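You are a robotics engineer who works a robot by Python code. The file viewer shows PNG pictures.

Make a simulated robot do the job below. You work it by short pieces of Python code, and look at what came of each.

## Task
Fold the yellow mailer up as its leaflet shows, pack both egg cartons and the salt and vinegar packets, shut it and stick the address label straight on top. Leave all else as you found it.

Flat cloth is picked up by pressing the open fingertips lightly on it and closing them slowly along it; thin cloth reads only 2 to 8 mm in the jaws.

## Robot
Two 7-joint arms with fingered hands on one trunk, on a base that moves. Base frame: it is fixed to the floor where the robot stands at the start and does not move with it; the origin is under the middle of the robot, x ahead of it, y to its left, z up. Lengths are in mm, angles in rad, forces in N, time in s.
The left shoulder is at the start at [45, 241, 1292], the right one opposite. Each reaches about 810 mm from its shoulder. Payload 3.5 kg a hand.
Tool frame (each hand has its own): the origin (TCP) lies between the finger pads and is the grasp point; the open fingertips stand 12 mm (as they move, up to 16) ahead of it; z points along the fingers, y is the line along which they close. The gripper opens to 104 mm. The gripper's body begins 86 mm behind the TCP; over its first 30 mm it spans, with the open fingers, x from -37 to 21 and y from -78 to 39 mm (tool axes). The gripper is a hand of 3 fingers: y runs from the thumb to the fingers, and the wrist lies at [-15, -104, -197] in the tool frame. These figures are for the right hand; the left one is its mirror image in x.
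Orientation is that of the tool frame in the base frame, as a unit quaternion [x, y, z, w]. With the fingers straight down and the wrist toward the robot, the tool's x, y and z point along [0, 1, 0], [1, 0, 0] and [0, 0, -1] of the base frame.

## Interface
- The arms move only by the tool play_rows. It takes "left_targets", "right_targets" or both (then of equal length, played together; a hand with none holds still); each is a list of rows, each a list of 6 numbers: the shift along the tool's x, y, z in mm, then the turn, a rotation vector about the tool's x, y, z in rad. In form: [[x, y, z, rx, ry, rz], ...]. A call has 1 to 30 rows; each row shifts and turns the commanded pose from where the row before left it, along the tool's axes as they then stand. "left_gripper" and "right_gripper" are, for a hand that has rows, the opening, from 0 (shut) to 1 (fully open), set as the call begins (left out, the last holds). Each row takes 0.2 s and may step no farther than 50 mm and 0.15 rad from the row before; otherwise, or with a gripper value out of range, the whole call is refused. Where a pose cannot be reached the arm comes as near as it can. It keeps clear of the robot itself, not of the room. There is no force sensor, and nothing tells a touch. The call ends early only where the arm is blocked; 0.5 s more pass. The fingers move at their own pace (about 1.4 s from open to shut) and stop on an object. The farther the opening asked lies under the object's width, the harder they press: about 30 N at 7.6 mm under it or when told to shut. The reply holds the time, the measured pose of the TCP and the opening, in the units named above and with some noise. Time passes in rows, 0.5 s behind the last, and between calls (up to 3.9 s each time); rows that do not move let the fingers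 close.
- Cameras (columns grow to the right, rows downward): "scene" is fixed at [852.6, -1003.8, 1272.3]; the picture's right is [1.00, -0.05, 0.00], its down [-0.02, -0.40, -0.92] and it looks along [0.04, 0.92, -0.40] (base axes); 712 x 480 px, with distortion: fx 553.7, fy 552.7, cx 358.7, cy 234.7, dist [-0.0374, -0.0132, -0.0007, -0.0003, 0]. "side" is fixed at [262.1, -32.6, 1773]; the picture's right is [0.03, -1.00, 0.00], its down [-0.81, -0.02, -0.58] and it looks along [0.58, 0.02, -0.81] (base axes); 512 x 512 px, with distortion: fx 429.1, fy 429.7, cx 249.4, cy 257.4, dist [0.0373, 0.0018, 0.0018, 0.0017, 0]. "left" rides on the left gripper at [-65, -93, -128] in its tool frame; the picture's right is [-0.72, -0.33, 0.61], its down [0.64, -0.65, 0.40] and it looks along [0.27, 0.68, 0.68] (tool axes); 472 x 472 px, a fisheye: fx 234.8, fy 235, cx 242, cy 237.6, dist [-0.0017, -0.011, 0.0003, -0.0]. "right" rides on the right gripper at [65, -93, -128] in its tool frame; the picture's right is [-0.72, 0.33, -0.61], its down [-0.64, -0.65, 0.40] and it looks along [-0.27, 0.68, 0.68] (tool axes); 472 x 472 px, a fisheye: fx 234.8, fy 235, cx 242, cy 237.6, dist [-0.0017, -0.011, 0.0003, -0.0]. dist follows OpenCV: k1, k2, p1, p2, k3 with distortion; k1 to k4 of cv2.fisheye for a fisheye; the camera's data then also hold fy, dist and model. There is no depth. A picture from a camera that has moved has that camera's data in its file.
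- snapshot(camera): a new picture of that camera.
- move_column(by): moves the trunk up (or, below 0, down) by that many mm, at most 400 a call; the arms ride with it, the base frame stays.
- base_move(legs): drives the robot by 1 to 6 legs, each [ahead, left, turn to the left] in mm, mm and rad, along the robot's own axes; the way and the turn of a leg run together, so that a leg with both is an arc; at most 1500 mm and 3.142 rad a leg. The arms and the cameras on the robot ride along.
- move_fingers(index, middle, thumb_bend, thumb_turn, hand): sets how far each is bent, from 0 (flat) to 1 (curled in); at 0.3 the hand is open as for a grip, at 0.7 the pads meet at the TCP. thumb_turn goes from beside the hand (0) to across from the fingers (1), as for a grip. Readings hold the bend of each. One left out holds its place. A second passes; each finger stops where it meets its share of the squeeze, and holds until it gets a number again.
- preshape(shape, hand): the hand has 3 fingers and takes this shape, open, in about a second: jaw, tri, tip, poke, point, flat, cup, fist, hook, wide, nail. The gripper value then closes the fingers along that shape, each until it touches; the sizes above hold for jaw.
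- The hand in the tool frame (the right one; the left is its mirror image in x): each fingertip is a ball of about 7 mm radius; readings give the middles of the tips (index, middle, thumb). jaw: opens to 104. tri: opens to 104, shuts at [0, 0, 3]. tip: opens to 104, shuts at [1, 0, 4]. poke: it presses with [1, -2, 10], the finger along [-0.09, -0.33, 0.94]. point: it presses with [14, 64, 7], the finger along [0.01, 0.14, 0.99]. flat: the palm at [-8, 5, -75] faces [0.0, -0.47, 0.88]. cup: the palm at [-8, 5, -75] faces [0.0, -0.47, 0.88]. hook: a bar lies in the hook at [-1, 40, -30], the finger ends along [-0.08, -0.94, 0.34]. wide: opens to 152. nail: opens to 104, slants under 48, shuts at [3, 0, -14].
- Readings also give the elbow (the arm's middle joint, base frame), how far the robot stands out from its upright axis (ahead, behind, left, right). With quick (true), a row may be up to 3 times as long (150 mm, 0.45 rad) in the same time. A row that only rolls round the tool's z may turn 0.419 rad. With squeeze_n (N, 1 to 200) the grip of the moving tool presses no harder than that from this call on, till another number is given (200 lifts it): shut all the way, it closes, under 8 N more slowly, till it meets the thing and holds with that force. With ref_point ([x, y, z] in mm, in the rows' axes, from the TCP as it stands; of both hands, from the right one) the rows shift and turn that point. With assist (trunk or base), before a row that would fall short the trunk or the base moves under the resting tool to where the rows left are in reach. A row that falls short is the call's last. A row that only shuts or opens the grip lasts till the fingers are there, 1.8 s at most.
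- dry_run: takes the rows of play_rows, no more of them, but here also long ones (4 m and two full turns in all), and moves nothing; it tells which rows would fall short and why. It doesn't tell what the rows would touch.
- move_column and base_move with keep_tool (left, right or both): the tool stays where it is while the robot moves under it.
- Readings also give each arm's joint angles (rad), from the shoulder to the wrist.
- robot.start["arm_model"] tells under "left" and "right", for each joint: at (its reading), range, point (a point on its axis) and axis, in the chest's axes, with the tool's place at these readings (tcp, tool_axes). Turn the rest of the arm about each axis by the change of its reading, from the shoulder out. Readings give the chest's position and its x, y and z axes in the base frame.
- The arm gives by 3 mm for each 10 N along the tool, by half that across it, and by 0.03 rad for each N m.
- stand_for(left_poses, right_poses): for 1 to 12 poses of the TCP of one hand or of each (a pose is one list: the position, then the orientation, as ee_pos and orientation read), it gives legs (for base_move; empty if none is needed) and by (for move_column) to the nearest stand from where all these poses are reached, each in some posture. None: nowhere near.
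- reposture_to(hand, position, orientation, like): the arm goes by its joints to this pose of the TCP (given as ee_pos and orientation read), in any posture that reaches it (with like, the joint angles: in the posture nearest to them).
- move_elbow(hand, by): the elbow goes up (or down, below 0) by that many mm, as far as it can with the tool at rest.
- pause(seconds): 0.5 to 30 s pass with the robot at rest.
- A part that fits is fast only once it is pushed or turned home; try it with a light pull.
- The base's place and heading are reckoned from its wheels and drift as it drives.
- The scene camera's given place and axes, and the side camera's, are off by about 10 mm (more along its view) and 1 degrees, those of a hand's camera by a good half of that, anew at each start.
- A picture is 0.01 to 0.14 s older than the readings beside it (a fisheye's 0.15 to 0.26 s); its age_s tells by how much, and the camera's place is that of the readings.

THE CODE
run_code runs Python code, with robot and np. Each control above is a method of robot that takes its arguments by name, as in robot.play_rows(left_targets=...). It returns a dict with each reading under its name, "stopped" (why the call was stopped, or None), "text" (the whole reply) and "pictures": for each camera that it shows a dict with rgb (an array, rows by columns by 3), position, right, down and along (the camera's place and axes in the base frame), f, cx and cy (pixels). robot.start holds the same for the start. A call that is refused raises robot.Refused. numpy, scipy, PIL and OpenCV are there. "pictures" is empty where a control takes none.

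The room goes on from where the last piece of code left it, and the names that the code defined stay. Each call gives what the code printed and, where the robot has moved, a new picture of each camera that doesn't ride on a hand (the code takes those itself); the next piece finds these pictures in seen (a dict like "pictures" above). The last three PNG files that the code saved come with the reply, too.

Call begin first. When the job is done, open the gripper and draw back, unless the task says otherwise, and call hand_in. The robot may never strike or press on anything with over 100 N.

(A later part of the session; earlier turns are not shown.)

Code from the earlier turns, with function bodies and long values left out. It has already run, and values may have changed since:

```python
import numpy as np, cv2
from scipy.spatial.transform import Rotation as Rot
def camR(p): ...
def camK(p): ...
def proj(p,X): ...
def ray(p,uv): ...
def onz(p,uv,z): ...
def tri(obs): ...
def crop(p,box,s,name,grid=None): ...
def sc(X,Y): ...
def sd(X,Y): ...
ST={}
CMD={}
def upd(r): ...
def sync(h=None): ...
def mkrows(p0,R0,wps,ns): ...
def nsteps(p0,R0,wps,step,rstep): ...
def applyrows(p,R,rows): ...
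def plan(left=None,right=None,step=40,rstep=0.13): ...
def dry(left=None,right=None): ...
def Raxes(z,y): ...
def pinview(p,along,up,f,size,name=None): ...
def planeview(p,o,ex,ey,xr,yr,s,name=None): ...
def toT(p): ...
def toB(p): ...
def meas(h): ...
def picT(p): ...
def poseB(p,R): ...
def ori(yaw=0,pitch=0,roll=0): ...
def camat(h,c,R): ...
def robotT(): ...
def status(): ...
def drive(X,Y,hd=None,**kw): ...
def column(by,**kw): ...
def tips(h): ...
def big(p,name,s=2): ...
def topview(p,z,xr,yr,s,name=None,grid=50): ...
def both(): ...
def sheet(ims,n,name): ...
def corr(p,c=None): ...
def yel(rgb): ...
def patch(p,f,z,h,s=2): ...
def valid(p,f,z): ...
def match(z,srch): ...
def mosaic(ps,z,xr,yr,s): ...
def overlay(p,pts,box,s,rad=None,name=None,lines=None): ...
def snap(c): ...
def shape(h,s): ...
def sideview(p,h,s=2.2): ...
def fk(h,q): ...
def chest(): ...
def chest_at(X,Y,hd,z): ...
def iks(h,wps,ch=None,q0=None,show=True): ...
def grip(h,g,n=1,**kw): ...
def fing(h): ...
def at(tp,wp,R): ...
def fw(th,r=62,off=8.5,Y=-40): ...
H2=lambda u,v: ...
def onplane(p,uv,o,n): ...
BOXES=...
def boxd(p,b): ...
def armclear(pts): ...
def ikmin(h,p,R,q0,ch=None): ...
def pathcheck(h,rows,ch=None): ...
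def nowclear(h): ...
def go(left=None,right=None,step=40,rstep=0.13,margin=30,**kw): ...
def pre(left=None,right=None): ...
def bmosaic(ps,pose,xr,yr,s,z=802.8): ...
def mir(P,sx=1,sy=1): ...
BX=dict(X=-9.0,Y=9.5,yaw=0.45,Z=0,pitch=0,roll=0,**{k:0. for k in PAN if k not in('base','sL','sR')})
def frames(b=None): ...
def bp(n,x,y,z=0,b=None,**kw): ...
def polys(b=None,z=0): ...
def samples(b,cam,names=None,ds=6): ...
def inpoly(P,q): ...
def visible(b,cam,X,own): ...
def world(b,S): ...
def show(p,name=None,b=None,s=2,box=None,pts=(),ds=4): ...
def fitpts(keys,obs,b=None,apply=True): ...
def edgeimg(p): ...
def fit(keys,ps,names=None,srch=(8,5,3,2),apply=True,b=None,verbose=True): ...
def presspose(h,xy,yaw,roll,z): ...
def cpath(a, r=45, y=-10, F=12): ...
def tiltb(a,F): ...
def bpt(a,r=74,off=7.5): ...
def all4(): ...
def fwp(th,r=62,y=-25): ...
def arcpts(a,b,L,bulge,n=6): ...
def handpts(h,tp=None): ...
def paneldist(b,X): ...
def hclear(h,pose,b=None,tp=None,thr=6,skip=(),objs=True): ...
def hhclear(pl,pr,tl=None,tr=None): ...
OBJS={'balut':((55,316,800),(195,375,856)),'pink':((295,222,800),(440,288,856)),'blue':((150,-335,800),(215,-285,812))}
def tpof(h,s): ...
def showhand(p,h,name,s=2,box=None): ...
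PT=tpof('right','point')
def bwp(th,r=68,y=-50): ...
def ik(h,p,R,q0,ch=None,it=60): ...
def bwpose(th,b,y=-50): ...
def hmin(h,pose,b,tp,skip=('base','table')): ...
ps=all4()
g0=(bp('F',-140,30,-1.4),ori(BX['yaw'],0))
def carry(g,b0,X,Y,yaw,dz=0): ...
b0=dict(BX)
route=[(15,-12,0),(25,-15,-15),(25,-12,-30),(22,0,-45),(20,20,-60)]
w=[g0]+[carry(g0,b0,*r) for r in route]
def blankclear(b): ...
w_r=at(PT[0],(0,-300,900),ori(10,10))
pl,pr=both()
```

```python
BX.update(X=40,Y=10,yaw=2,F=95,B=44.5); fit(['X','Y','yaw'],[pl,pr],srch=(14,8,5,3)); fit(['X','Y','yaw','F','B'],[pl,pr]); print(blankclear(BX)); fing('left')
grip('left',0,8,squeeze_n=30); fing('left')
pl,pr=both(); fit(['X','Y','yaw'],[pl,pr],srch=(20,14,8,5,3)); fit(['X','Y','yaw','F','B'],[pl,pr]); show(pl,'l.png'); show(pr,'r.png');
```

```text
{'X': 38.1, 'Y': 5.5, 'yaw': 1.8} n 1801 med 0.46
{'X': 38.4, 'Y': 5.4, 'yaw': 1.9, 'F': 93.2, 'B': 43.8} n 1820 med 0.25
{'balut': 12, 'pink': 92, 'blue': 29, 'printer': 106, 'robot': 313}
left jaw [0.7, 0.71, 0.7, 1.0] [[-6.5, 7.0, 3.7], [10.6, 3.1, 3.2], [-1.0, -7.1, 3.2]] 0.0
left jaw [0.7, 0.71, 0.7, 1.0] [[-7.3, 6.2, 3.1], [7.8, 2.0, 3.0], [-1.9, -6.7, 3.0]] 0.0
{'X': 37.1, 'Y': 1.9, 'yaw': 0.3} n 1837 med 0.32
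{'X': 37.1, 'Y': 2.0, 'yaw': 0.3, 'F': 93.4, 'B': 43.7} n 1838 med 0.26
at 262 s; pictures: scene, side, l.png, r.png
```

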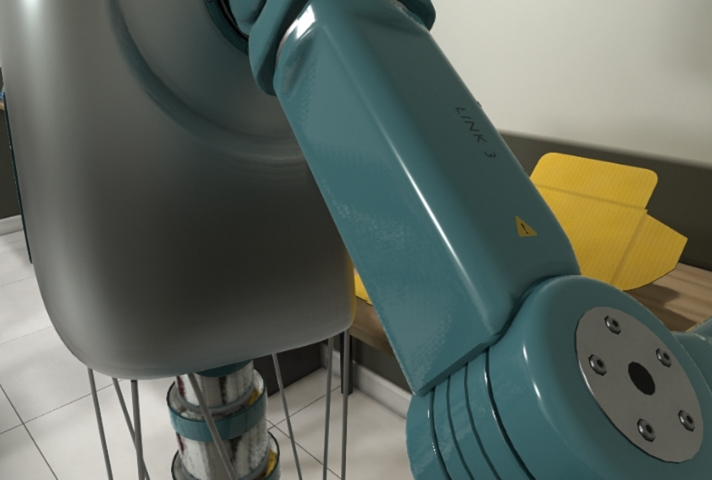

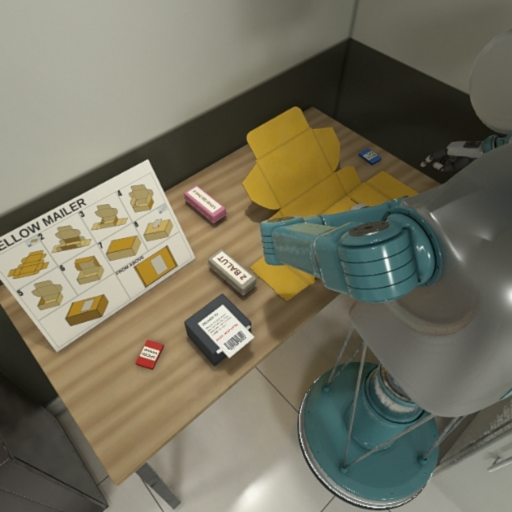

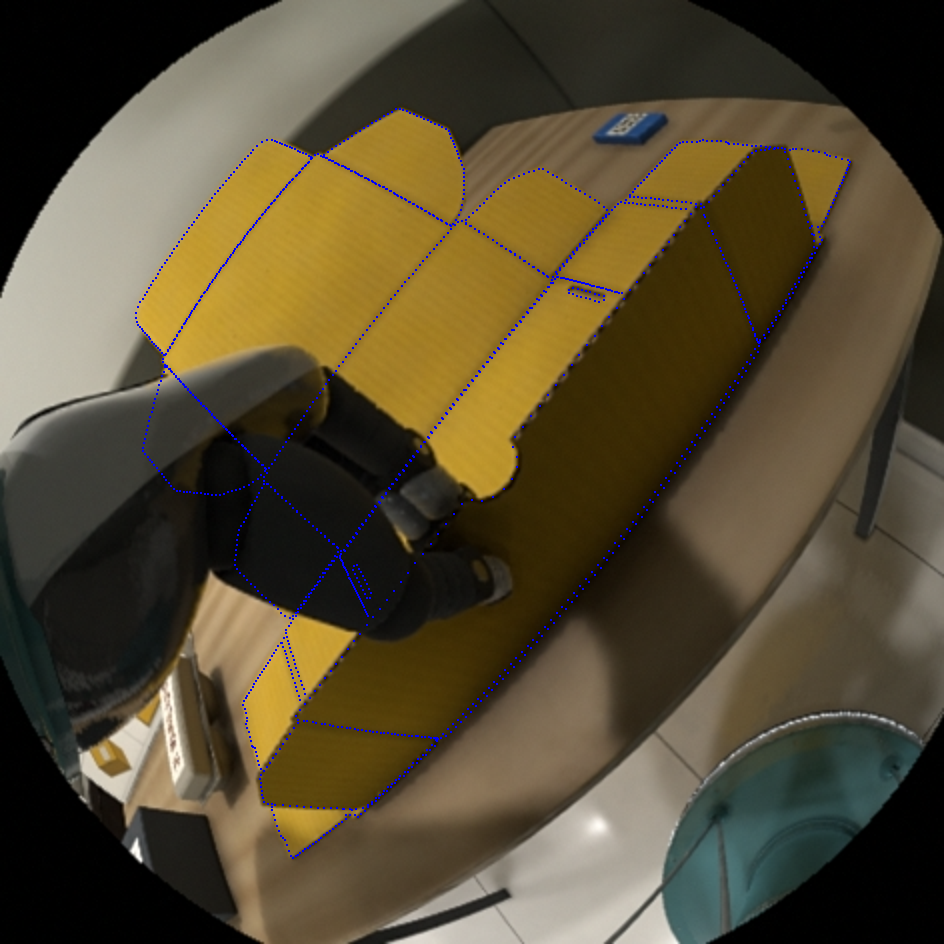

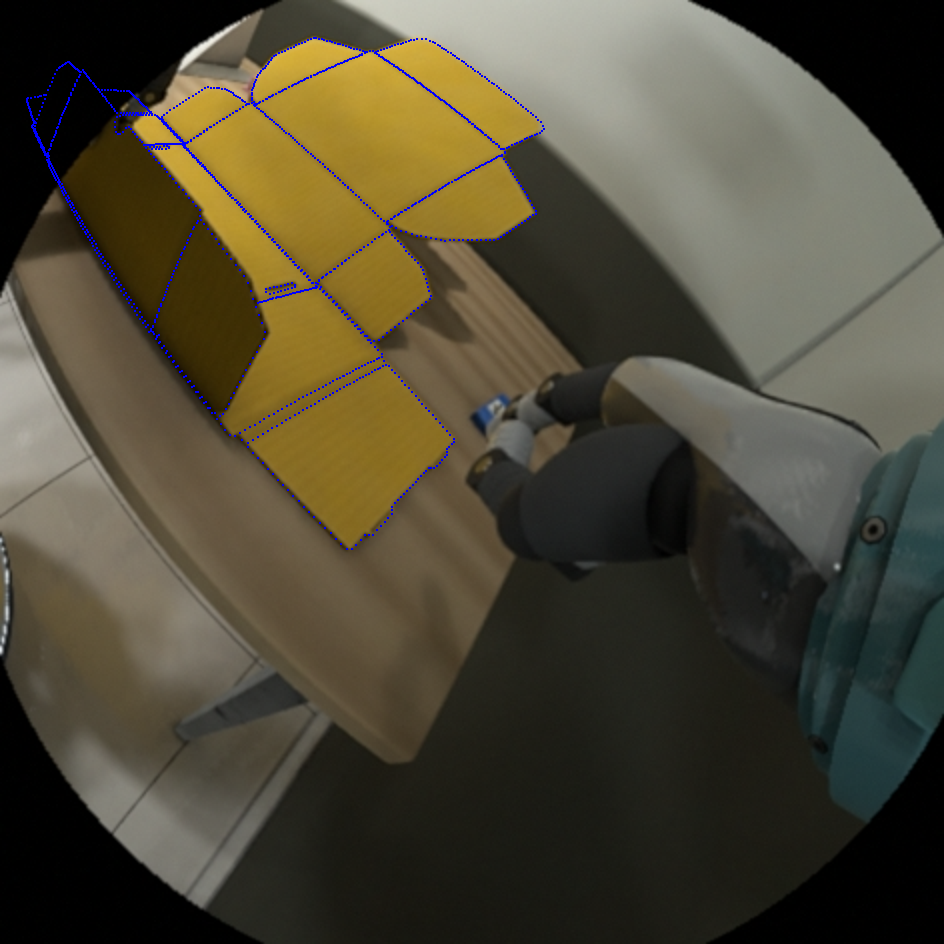

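```python
def spin(h,X,Y,yaw,step=8,rstep=0.04,n=3):
    g=CMD[h]; b0=dict(BX)
    w=[carry(g,b0,*(np.array([b0['X'],b0['Y'],b0['yaw']])*(1-s)+np.array([X,Y,yaw])*s)) for s in np.linspace(0,1,n+1)[1:]]
    go(**{h:w},step=step,rstep=rstep,check=True)
    pl,pr=both(); best=None
    for s in (1,0.75,0.5,0.25,0):
        yw=b0['yaw']+(yaw-b0['yaw'])*s; gp=CMD[h][0]
        c=gp-Rot.from_euler('z',yw-b0['yaw'],degrees=True).apply(g[0]-[b0['X'],b0['Y'],0])
        b=dict(BX,X=c[0],Y=c[1],yaw=yw); sc_=score(b,[pl,pr])
        if best is None or sc_>best[0]: best=(sc_,b)
    BX.update(best[1]); fit(['X','Y','yaw'],[pl,pr],srch=(14,8,5,3),verbose=False); fit(['X','Y','yaw','F','B'],[pl,pr]); print(blankclear(BX))
    return pl,pr
def render(p,b):
    H,W=p['rgb'].shape[:2]; m=np.zeros((H,W),np.uint8)
    for n,P in polys(b).items():
        Q=np.concatenate([np.linspace(a,c,8,endpoint=False) for a,c in zip(P,np.roll(P,-1,0))])
        if (((Q-p['position'])@p['along'])<0.0).any() and p['model']!='fisheye': continue
        cv2.fillPoly(m,[np.round(proj(p,Q)*8).astype(np.int32)],1,shift=3)
    return m>0
def score(b,ps):
    s=0
    for p in ps:
        a=p['rgb'].astype(float)+4; Y=(a[...,0]-a[...,2])/(a[...,0]+a[...,2]); m=render(p,b)
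        s+=((Y>0.5)&m).sum()-((Y<0.4)&(Y>0.15)&m).sum()
    return s
pl,pr=spin('left',30,-13,-15); show(pl,'l.png'); show(pr,'r.png');
```

```text
left at [-34.9  38.3 862.4] err [-0.2  1.4  0.2] rot [ 0.001 -0.004  0.002] w 0.0
{'X': 32.2, 'Y': -10.3, 'yaw': -13.1, 'F': 93.1, 'B': 43.7} n 1897 med 0.25
{'balut': 26, 'pink': 114, 'blue': 79, 'printer': 118, 'robot': 342}
at 265 s; pictures: scene, side, l.png, r.png
```

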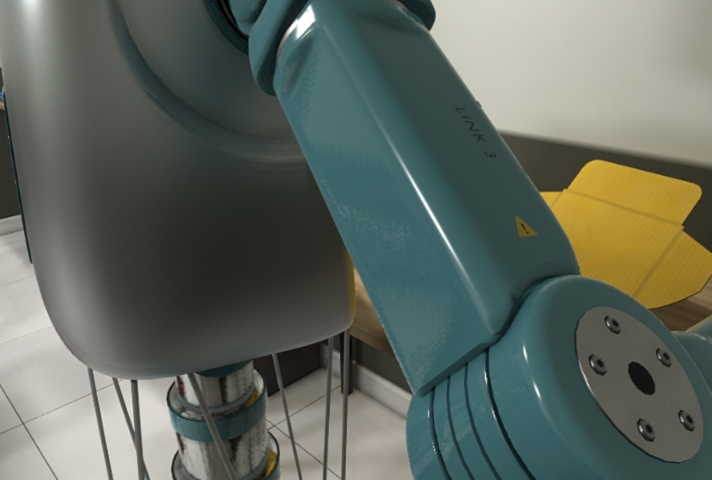

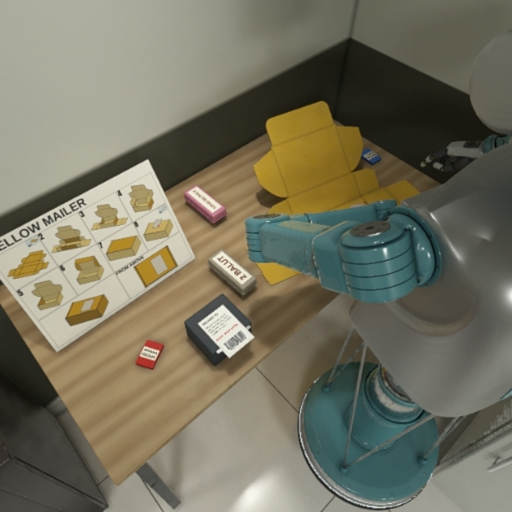

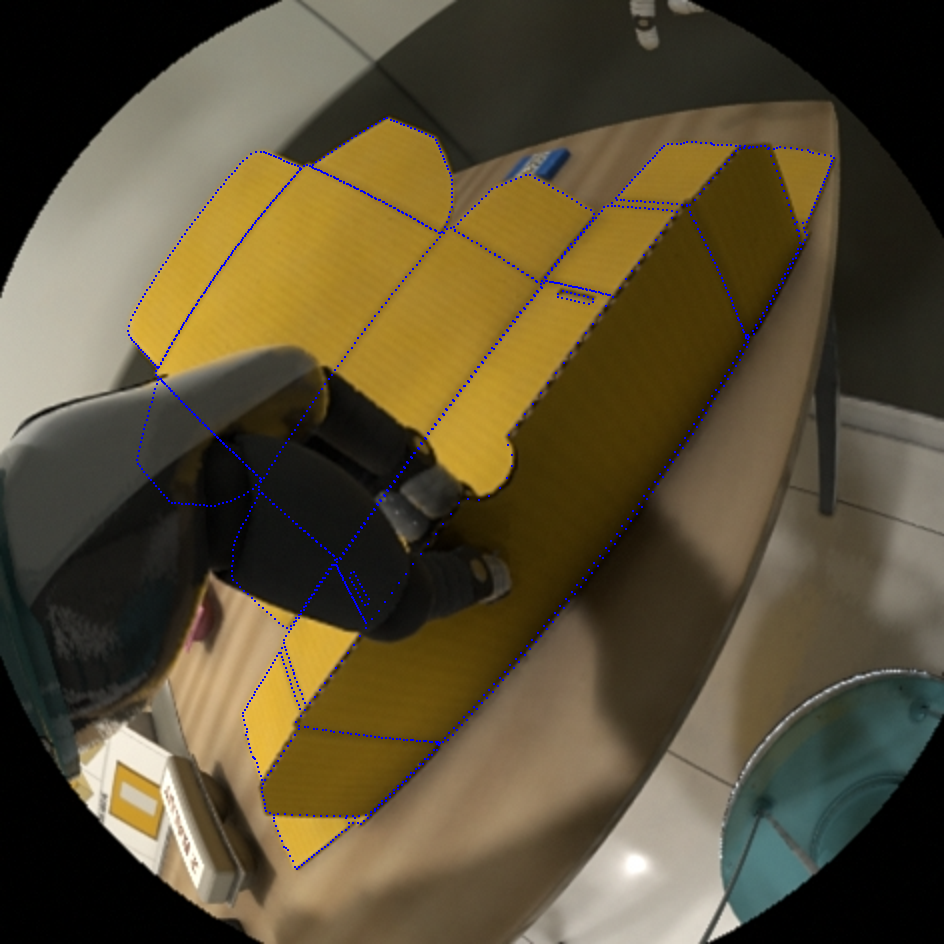

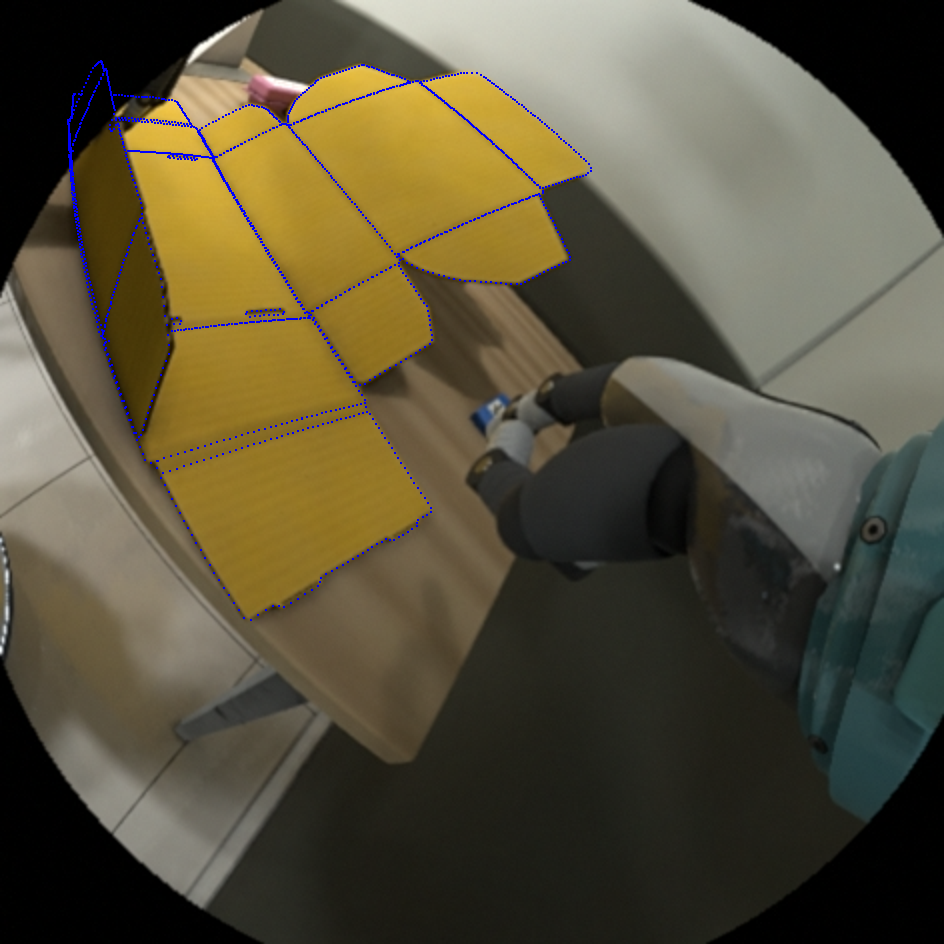

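```python
pl,pr=spin('left',25,-12,-35)
pl,pr=spin('left',20,15,-60); show(pl,'l.png'); show(pr,'r.png'); status()
```

```text
left at [-19.9  57.8 862.9] err [-0.4  1.   0.7] rot [-0.    -0.006  0.008] w 0.0
{'X': 25.7, 'Y': -12.0, 'yaw': -34.8, 'F': 93.2, 'B': 43.7} n 1948 med 0.26
{'balut': 47, 'pink': 55, 'blue': 118, 'printer': 146, 'robot': 339}
left at [  7.7  97.4 863.1] err [-0.7  0.9  0.9] rot [ 0.006 -0.002  0.002] w 0.0
{'X': 18.2, 'Y': 15.1, 'yaw': -60.9, 'F': 93.6, 'B': 43.9} n 1802 med 0.26
{'balut': 104, 'pink': 46, 'blue': 172, 'printer': 233, 'robot': 242}
t 273.1 robot -361 167 -14.8 chest [-338.  159. 1292.]
left [  7.7  97.3 863.3] z [ 0.  0. -1.] y [ 0.22 -0.98 -0.  ] w 0.0 elb [  25.  443. 1202.] q [1.367, 0.51, -2.056, 1.866, 0.595, -0.546, 0.813]
right [ -59.4 -322.2  889.2] z [ 0.17  0.03 -0.99] y [0.97 0.18 0.17] w 95.8 elb [-463. -312. 1115.] q [-0.211, 0.956, 0.037, 1.789, 1.258, -0.677, -0.45]
at 273 s; pictures: scene, side, l.png, r.png
```

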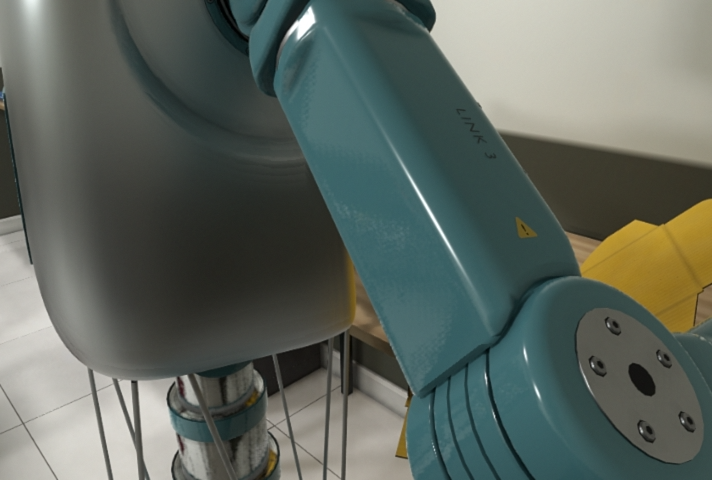

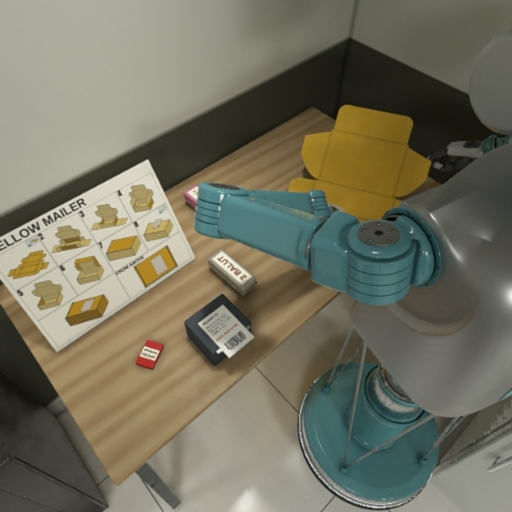

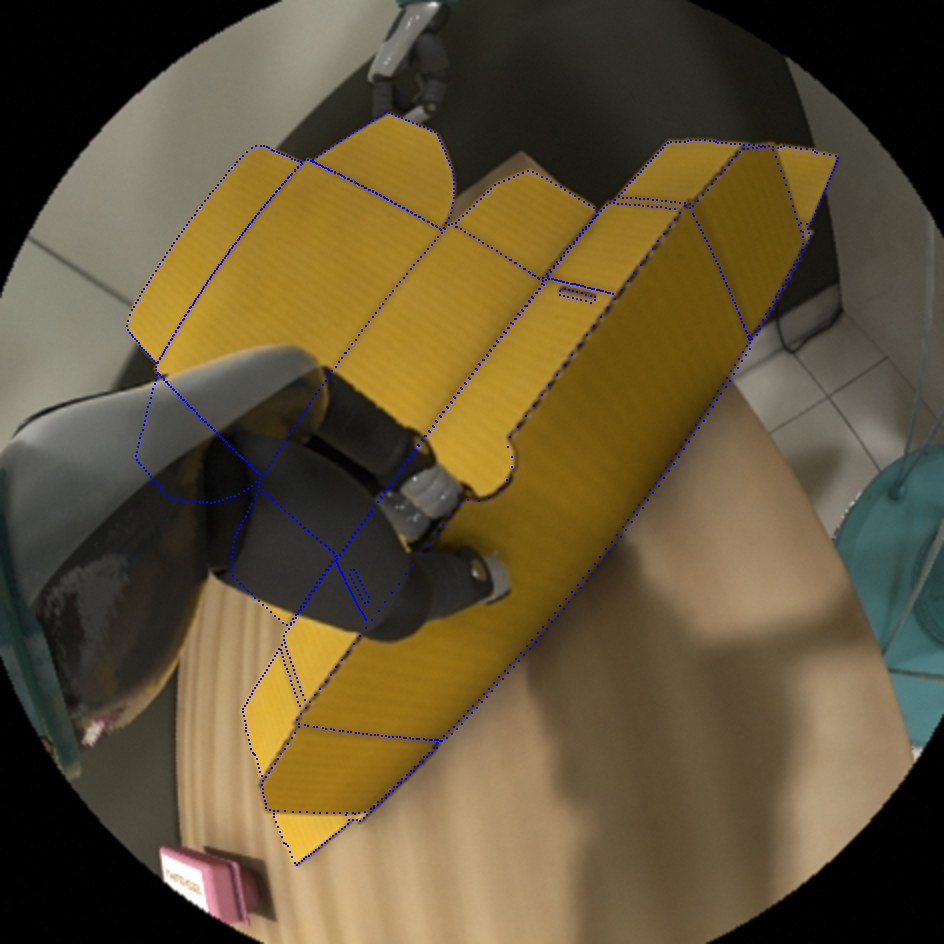

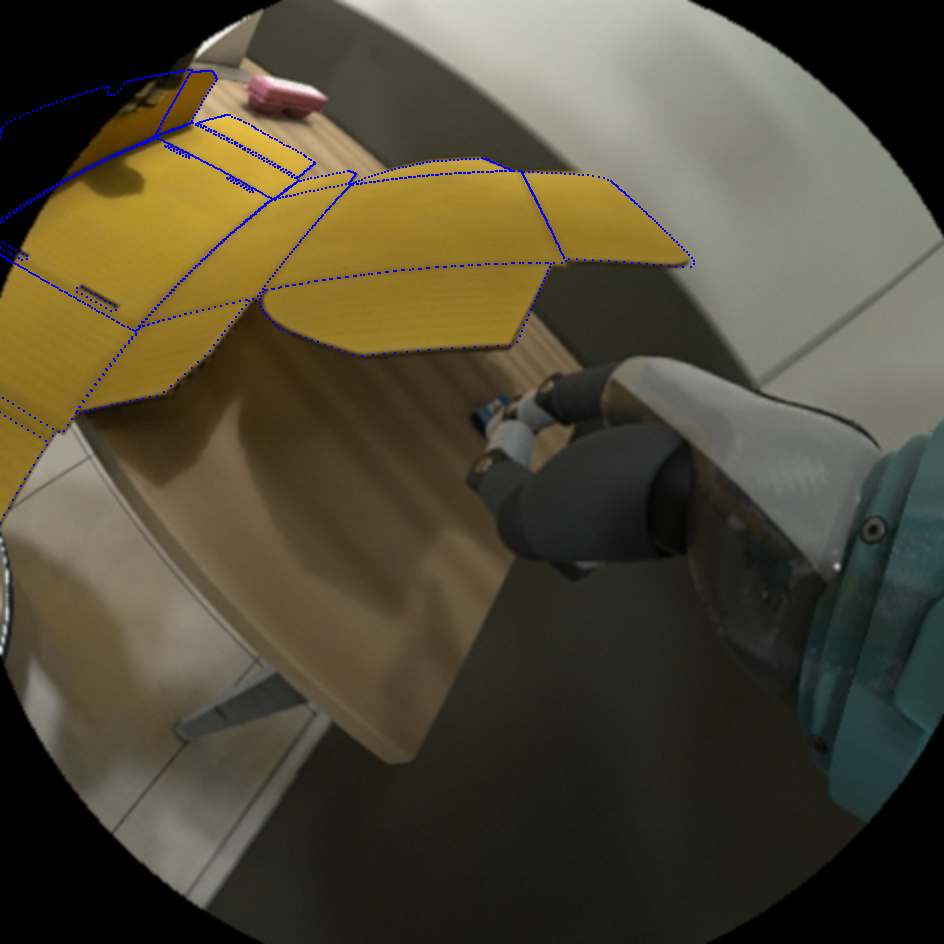

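```python
grip('left',0.35,4)
p_,R_=CMD['left']; go(left=(p_+[0,0,80],R_),step=20)
shape('left','flat'); upd(robot.pause(seconds=1.5)); fing('left')
drive(-357,128,None,keep_tool='both'); column(-45,keep_tool='both'); status(); print(nowclear('right'),nowclear('left'))
pl,pr=both(); fit(['X','Y','yaw','F','B'],[pl,pr])
FL=np.array(ST['left_fingertips'])
for pt in (-5,-10,-15):
  for ry in (0,-15):
    hp=at(FL[1],bp('base',66,-35,7),ori(BX['yaw']+ry,pt)); print(pt,ry,[hclear('left',hp,dict(BX,B=t),thr=15,skip=('base','table')) for t in (44,120)]); iks('left',[hp])
w=[at(PT[0],bp('B',79+70,-150,-45),ori(BX['yaw']+85,15,20)),at(PT[0],bp('B',79+70,-100,-22),ori(BX['yaw']+100,20,38))]+[bwpose(t,BX) for t in (44,60,80,100,118)]
for q,t in zip(w,(44,44,44,60,80,100,118)): print(hclear('right',q,dict(BX,B=t),thr=10))
pre(right=w[:3]); pre(right=w)
```

```text
left at [  8.5  96.4 941.7] err [ 0.1 -0.1 -0.5] rot [ 0.006  0.    -0.003] w 37.1
left flat [0.0, 0.0, 0.32, 0.0] [[-12.2, 96.3, -24.7], [11.5, 105.4, -19.9], [-40.2, 57.0, -47.2]] 0.3
t 282.5 robot -359 127 -14.8 chest [-325.  119. 1246.]
left [  8.9  98.  942.7] z [ 0.  0. -1.] y [ 0.22 -0.98 -0.  ] w 0.3 elb [  38.  456. 1252.] q [1.749, 0.716, -2.068, 2.248, 0.867, -0.656, 0.763]
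right [ -59.1 -322.4  888.4] z [ 0.17  0.03 -0.99] y [0.97 0.18 0.17] w 95.8 elb [-472. -353. 1084.] q [-0.319, 0.97, 0.169, 2.058, 1.087, -0.763, -0.187]
(91.91407087388052, 'wallR') (197.1710212538789, 'leaflet')
{'X': 17.2, 'Y': 14.9, 'yaw': -61.0, 'F': 92.6, 'B': 44.0} n 2049 med 0.25
-5 0 ['thumb~F:6 middle_tip~B:7', 'middle_tip~B:-1 index_d~B:1 middle_d~B:1 index~B:1 index_tip~B:3 middle~B:5 thumb~F:6 index~lid:11']
left [-43.  28. 799.] err 0.0 q [ 0.91  0.41 -1.63  1.93  0.37 -1.12  0.89] elb [ -19.  383. 1045.] wr [ -72.  111. 1005.]
-5 -15 ['thumb~F:4 middle_tip~B:7', 'middle_tip~B:-1 middle_d~B:1 thumb~F:4 middle~B:4 index_d~B:6 index~B:6 index_tip~B:8 index~lid:13']
left [-18.  41. 799.] err 0.0 q [ 1.    0.48 -1.64  1.87  0.61 -0.9   0.51] elb [  -4.  401. 1068.] wr [ -25.  129. 1005.]
-10 0 ['middle_tip~B:7 thumb~F:15', 'index~B:-2 middle_tip~B:-1 index_d~B:-1 middle_d~B:-0 index_tip~B:3 middle~B:3 index~lid:6 middle~lid:11 wrist~tuck:12 palm~lid:15 thumb~F:15']
left [-43.  28. 809.] err 0.0 q [ 0.99  0.36 -1.65  1.92  0.51 -1.18  0.88] elb [  -5.  367. 1060.] wr [ -64.   96. 1021.]
-10 -15 ['middle_tip~B:7 thumb~F:13', 'middle_tip~B:-1 middle_d~B:-0 middle~B:2 index~B:3 index_d~B:4 wrist~tuck:6 index_tip~B:8 index~lid:8 middle~lid:9 palm~lid:11 thumb~F:13']
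left [-19.  41. 809.] err 0.0 q [ 1.05  0.43 -1.64  1.86  0.71 -1.01  0.5 ] elb [   6.  385. 1077.] wr [ -20.  112. 1021.]
-15 0 ['middle_tip~B:7', 'wrist~tuck:-12 index~B:-5 index_d~B:-3 middle_tip~B:-1 middle_d~B:-1 index~lid:-1 middle~B:0 index_tip~B:2 ring~lid:2 wrist~lid:4 middle~lid:5 ring~tuck:5 palm~lid:6 thumb_tip~B:14']
left [-43.  28. 818.] err 0.0 q [ 1.07  0.32 -1.67  1.88  0.65 -1.23  0.88] elb [   7.  349. 1076.] wr [ -54.   79. 1035.]
-15 -15 ['middle_tip~B:7', 'wrist~tuck:-17 ring~lid:-2 middle_d~B:-2 wrist~lid:-1 middle_tip~B:-1 index~B:-1 middle~B:-0 index_d~B:2 index~lid:2 palm~lid:3 ring~tuck:3 middle~lid:4 index_tip~B:7']
left [-18.  41. 818.] err 0.0 q [ 1.11  0.38 -1.66  1.83  0.81 -1.09  0.5 ] elb [  15.  366. 1088.] wr [ -16.   93. 1035.]


index_d~B:-2 index_tip~B:-1 index_d~lid:-1 index~lid:-0 index~B:3 thumb_tip~lid:8
index_tip~B:-1 index_d~B:-1 index_d~lid:0 index~lid:2 index~B:4 thumb_tip~lid:9
index_tip~B:-1 index_d~B:0 index_d~lid:2 index~lid:4 index~B:5 thumb_tip~lid:9 thumb_tip~B:9
index_tip~B:-1 index_d~B:1 index_d~lid:3 index~lid:6 index~B:7 thumb_tip~B:8 thumb_tip~lid:8
index_tip~B:-1 index_d~B:3 index_d~lid:4 thumb_tip~B:8 thumb_d~B:8 thumb_tip~lid:8 index~lid:9 index~B:9 thumb~B:10
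right ((48.37099522918709, 'table'), np.float64(5.079293114997604e-13), array([-244., -285., 1023.]), array([ 0.63,  0.49, -0.47,  0.82,  1.86, -1.51, -1.21]))
every row is in reach
right ((48.37099522918709, 'table'), np.float64(5.079293114997604e-13), array([-433., -295., 1007.]), array([-0.1 ,  0.7 , -0.38,  2.13,  0.89, -0.65, -0.62]))
every row is in reach
at 283 s; pictures: scene, side
```

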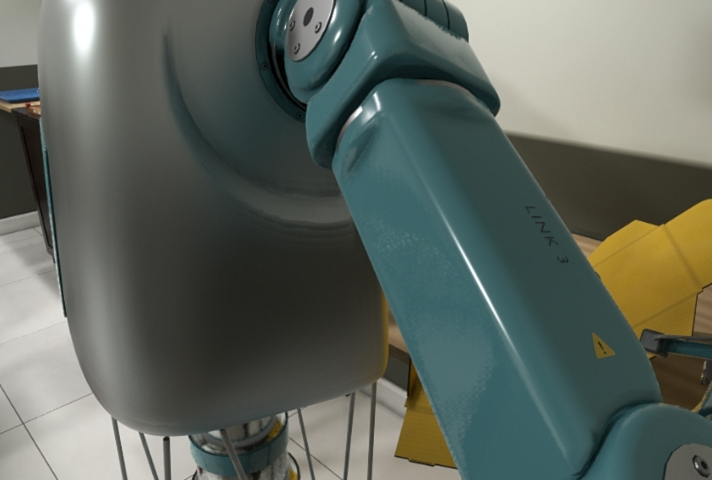

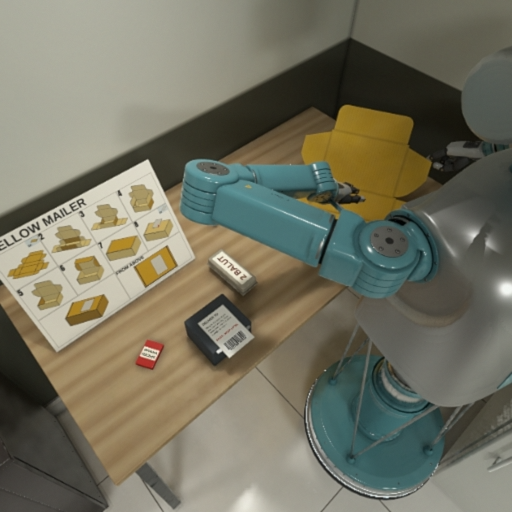

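```python
Rh=ori(BX['yaw']-3,-6)
go(left=[at(FL[1],bp('base',50,-30,90),Rh),at(FL[1],bp('base',63,-35,25),Rh)],check=True,step=25)
go(left=at(FL[1],bp('base',63,-35,10),Rh),step=8)
for z in (6,3,0):
    go(left=at(FL[1],bp('base',63,-35,z),Rh),step=5); print(tips('left').round(1),ST['left_fingertips'][:2])
go(right=w[:2],step=20,check=True)
pl,pr=both(); fit(['X','Y','yaw','F','B'],[pl,pr]); show(pl,'l.png',pts=tips('left')); show(pr,'r.png',pts=tips('right'));
```

```text
left at [-39.7  33.7 817.9] err [ 0.4 -0.2 -1.1] rot [ 0.006  0.    -0.008] w 0.3
left at [-39.6  34.5 802.4] err [ 0.4  0.6 -1.6] rot [ 0.001 -0.001 -0.009] w 0.3
left at [-40.3  33.6 799.2] err [-0.2 -0.3 -0.8] rot [-0.001 -0.003 -0.008] w 0.3
[[ -9.  -60.4 813.9]
 [ 15.9 -59.8 808.1]
 [-50.1 -39.3 840.2]] [[-12.2, 96.3, -24.7], [10.5, 107.0, -20.0]]
left at [-39.1  34.  796.8] err [ 1.   0.1 -0.2] rot [-0.007 -0.004 -0.007] w 0.3
[[ -7.6 -59.8 812.1]
 [ 17.5 -58.8 806.8]
 [-48.9 -38.6 838.3]] [[-12.2, 96.3, -24.7], [10.9, 106.7, -20.4]]
left at [-39.7  33.7 795.6] err [ 0.4 -0.2  1.6] rot [-0.014 -0.011 -0.01 ] w 0.3
[[ -8.6 -60.1 811.8]
 [ 17.4 -61.  808.4]
 [-49.9 -38.6 837.5]] [[-12.2, 96.3, -24.7], [10.9, 108.5, -22.3]]
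right at [ -39.3 -203.3  806. ] err [-1.  -0.2  0. ] rot [ 0.003  0.    -0.005] w 95.8
right clearance now (49.12678885886703, 'table') [-314. -306. 1011.]
{'X': 17.9, 'Y': 14.9, 'yaw': -60.9, 'F': 93.3, 'B': 44.0} n 1841 med 0.45
at 292 s; pictures: scene, side, l.png, r.png
```

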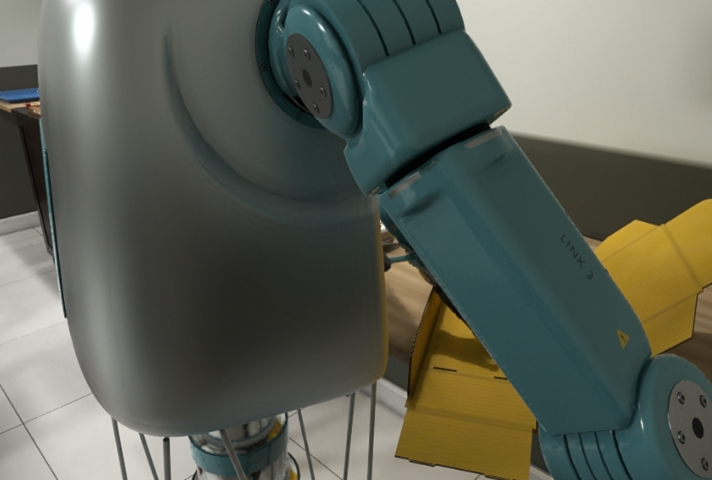

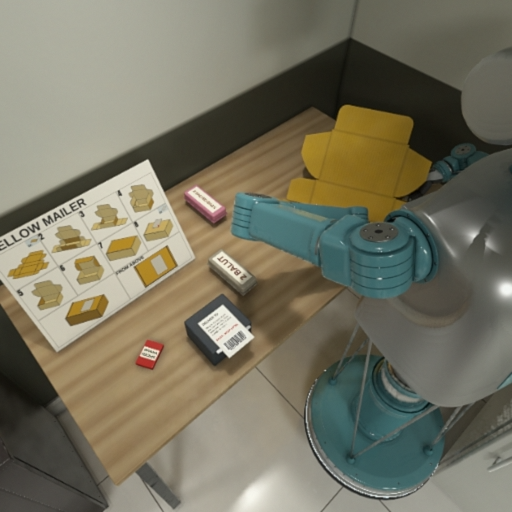

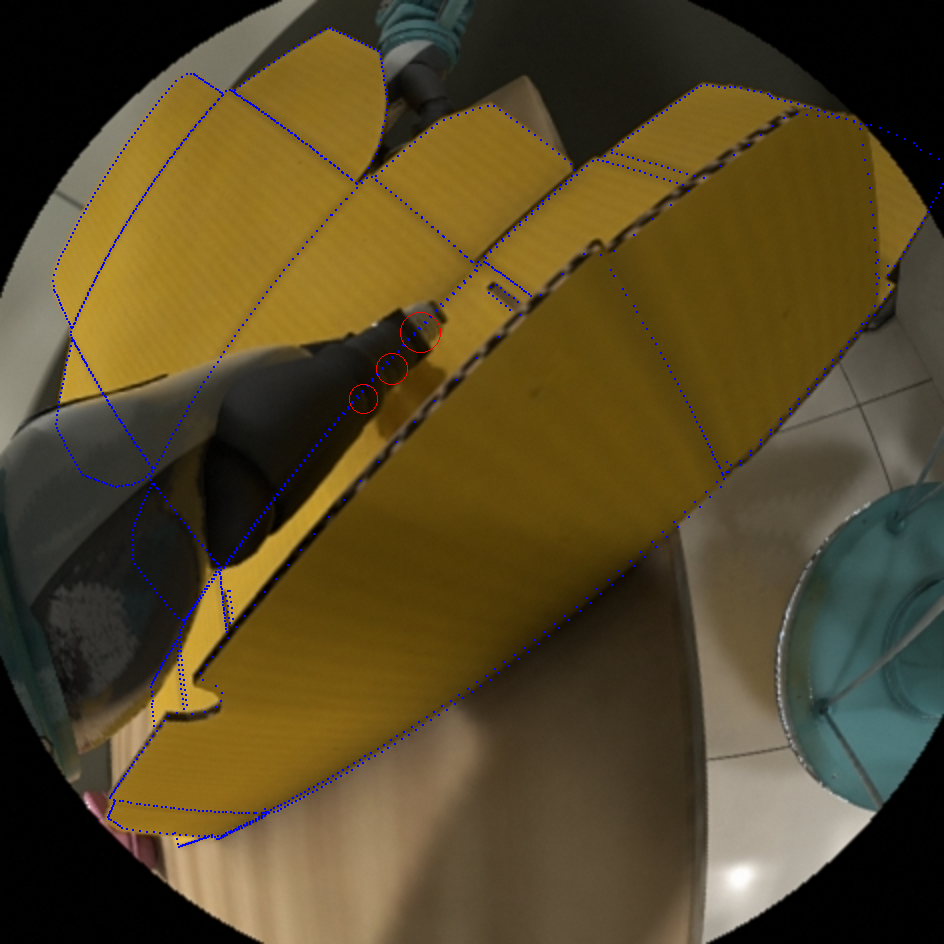

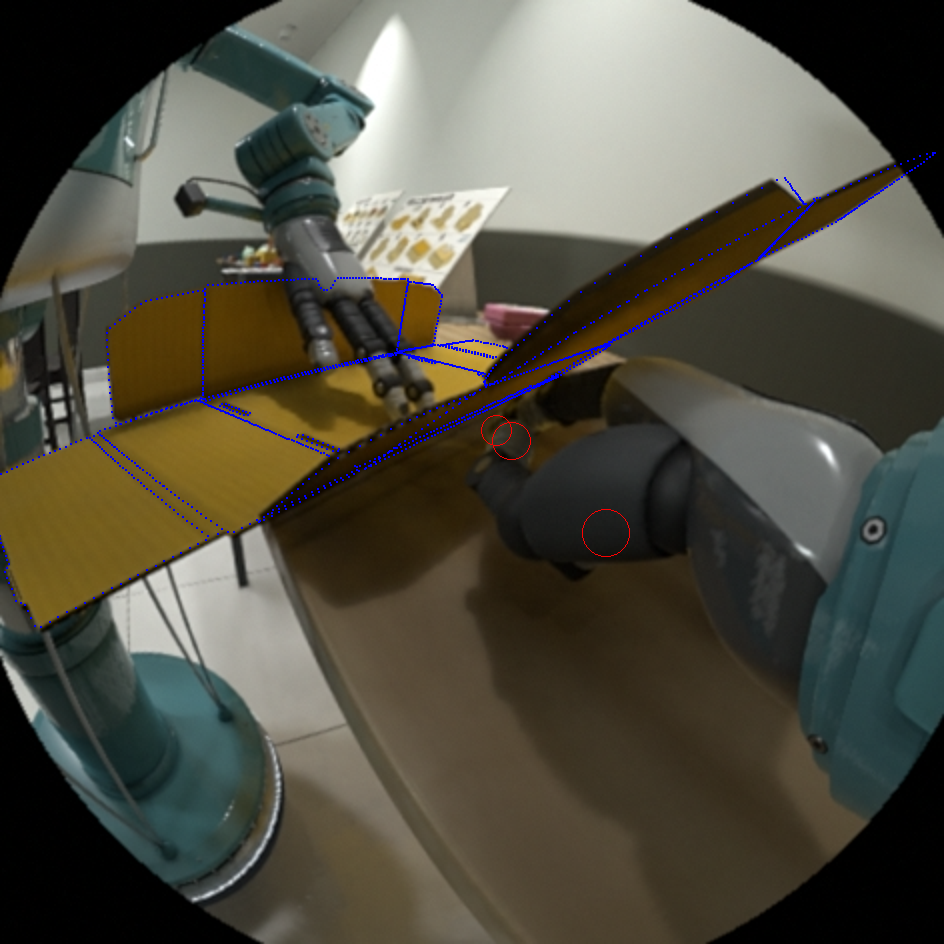

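```python
B0=dict(BX)
go(right=[bwpose(41,B0,-50)],step=15,check=True)
go(right=[bwpose(t,B0,-45) for t in (50,60,70)],step=8,check=True)
pl,pr=both(); BX['B']=70; fit(['X','Y','yaw','B','lid'],[pl,pr],srch=(10,6,4,2)); show(pr,'a.png',pts=tips('left')); print(tips('left').round(1))
go(right=[bwpose(t,B0,-45) for t in (80,90,97)],step=8,check=True)
pl,pr=both(); BX['B']=95; fit(['X','Y','yaw','B','lid'],[pl,pr],srch=(10,6,4,2)); show(pr,'r.png',pts=tips('left')); show(pl,'l.png');
```

```text
right at [   6.5 -174.4  810.6] err [-0.7  0.9  0.7] rot [-0.    -0.005 -0.002] w 95.8
right clearance now (48.14130869301539, 'table') [-229. -278. 1027.]
right at [  -0.9 -153.2  837.2] err [-0.8  0.   0.4] rot [-0.005 -0.    -0.01 ] w 95.8
{'X': 17.1, 'Y': 15.0, 'yaw': -60.8, 'B': 67.7, 'lid': -0.4} n 1586 med 0.46
[[ -7.7 -60.5 814.3]
 [ 17.3 -59.  807.6]
 [-49.1 -38.9 839.9]]
right at [ -15.3 -128.5  849.6] err [ 0.6 -0.8  1.1] rot [ 0.002  0.004 -0.012] w 95.9
{'X': 15.9, 'Y': 16.8, 'yaw': -61.1, 'B': 92.0, 'lid': 1.1} n 1531 med 0.4
at 299 s; pictures: scene, side, a.png, r.png, l.png
```

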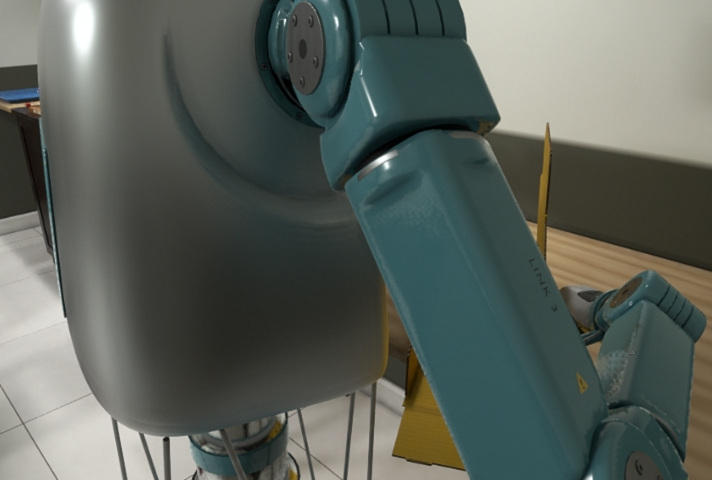

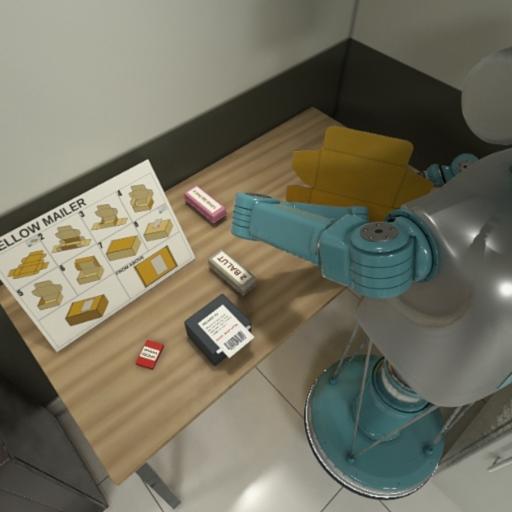

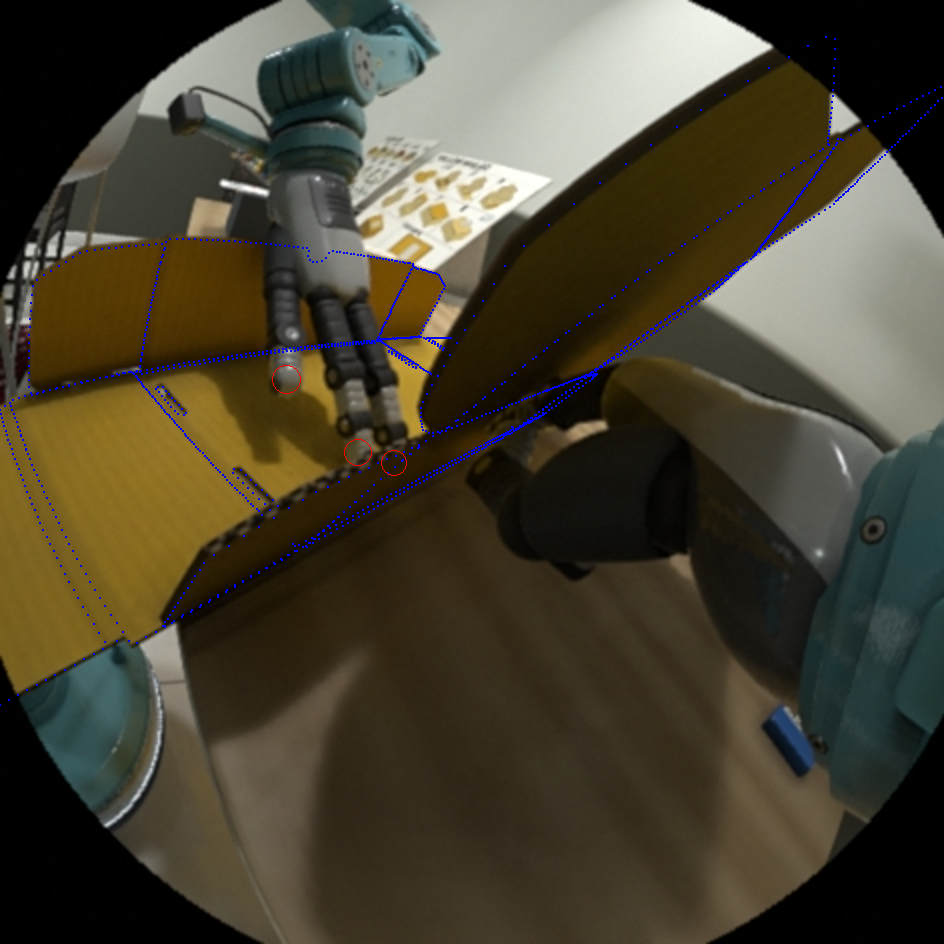

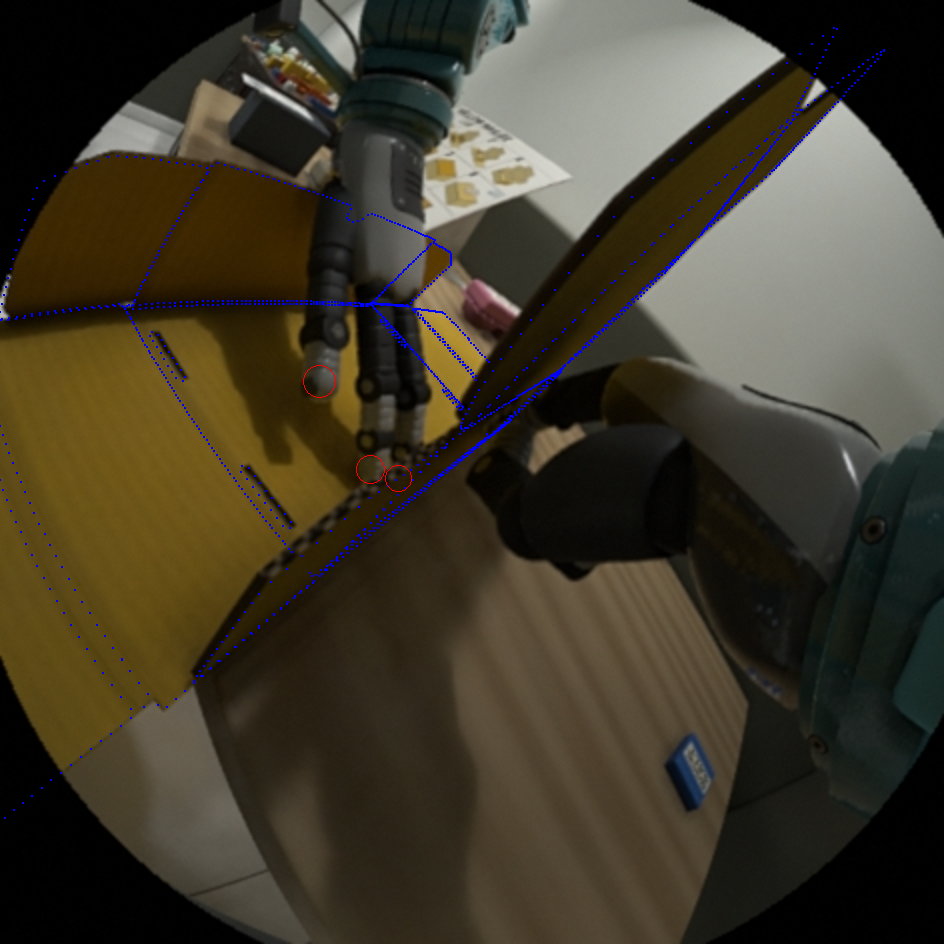

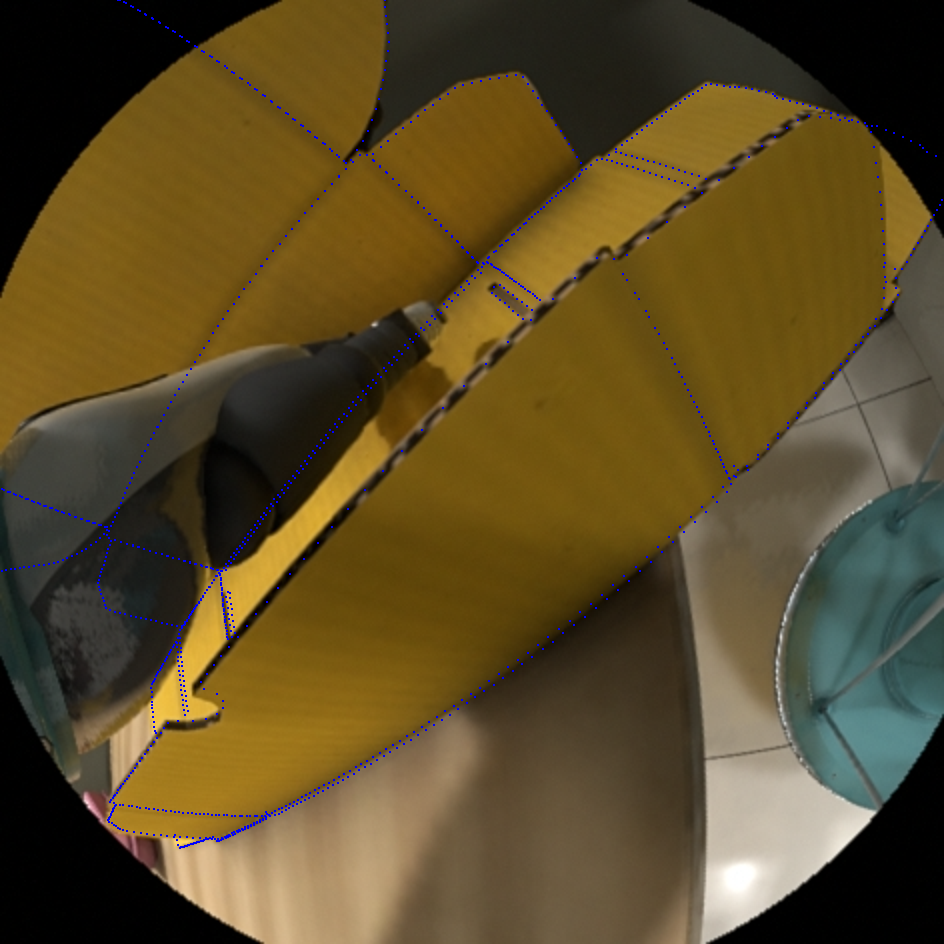

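```python
go(right=[bwpose(t,B0,-45) for t in (105,113,121)],step=6,check=True)
pl,pr=both(); BX['B']=116; fit(['X','Y','yaw','B','lid'],[pl,pr],srch=(10,6,4,2)); show(pr,'a.png'); Bm=BX['B']
go(right=[bwpose(t,B0,-45) for t in (110,100,90,76)],step=6,check=True)
pl,pr=both(); BX['B']=Bm-25; fit(['X','Y','yaw','B','lid'],[pl,pr],srch=(10,6,4,2)); show(pr,'r.png'); show(pl,'l.png');
```

```text
right at [ -30.2 -105.8  845.9] err [ 0.1 -2.2  1. ] rot [ 0.006 -0.004 -0.009] w 0.1
{'X': 14.6, 'Y': 18.3, 'yaw': -61.1, 'B': 114.5, 'lid': 2.0} n 1504 med 0.44
right at [  -4.5 -147.4  841.3] err [-1.2  0.6  0.7] rot [ 0.002 -0.006 -0.001] w 0.1
{'X': 16.4, 'Y': 17.2, 'yaw': -60.9, 'B': 86.7, 'lid': 7.8} n 1229 med 0.42
at 305 s; pictures: scene, side, a.png, r.png, l.png
```

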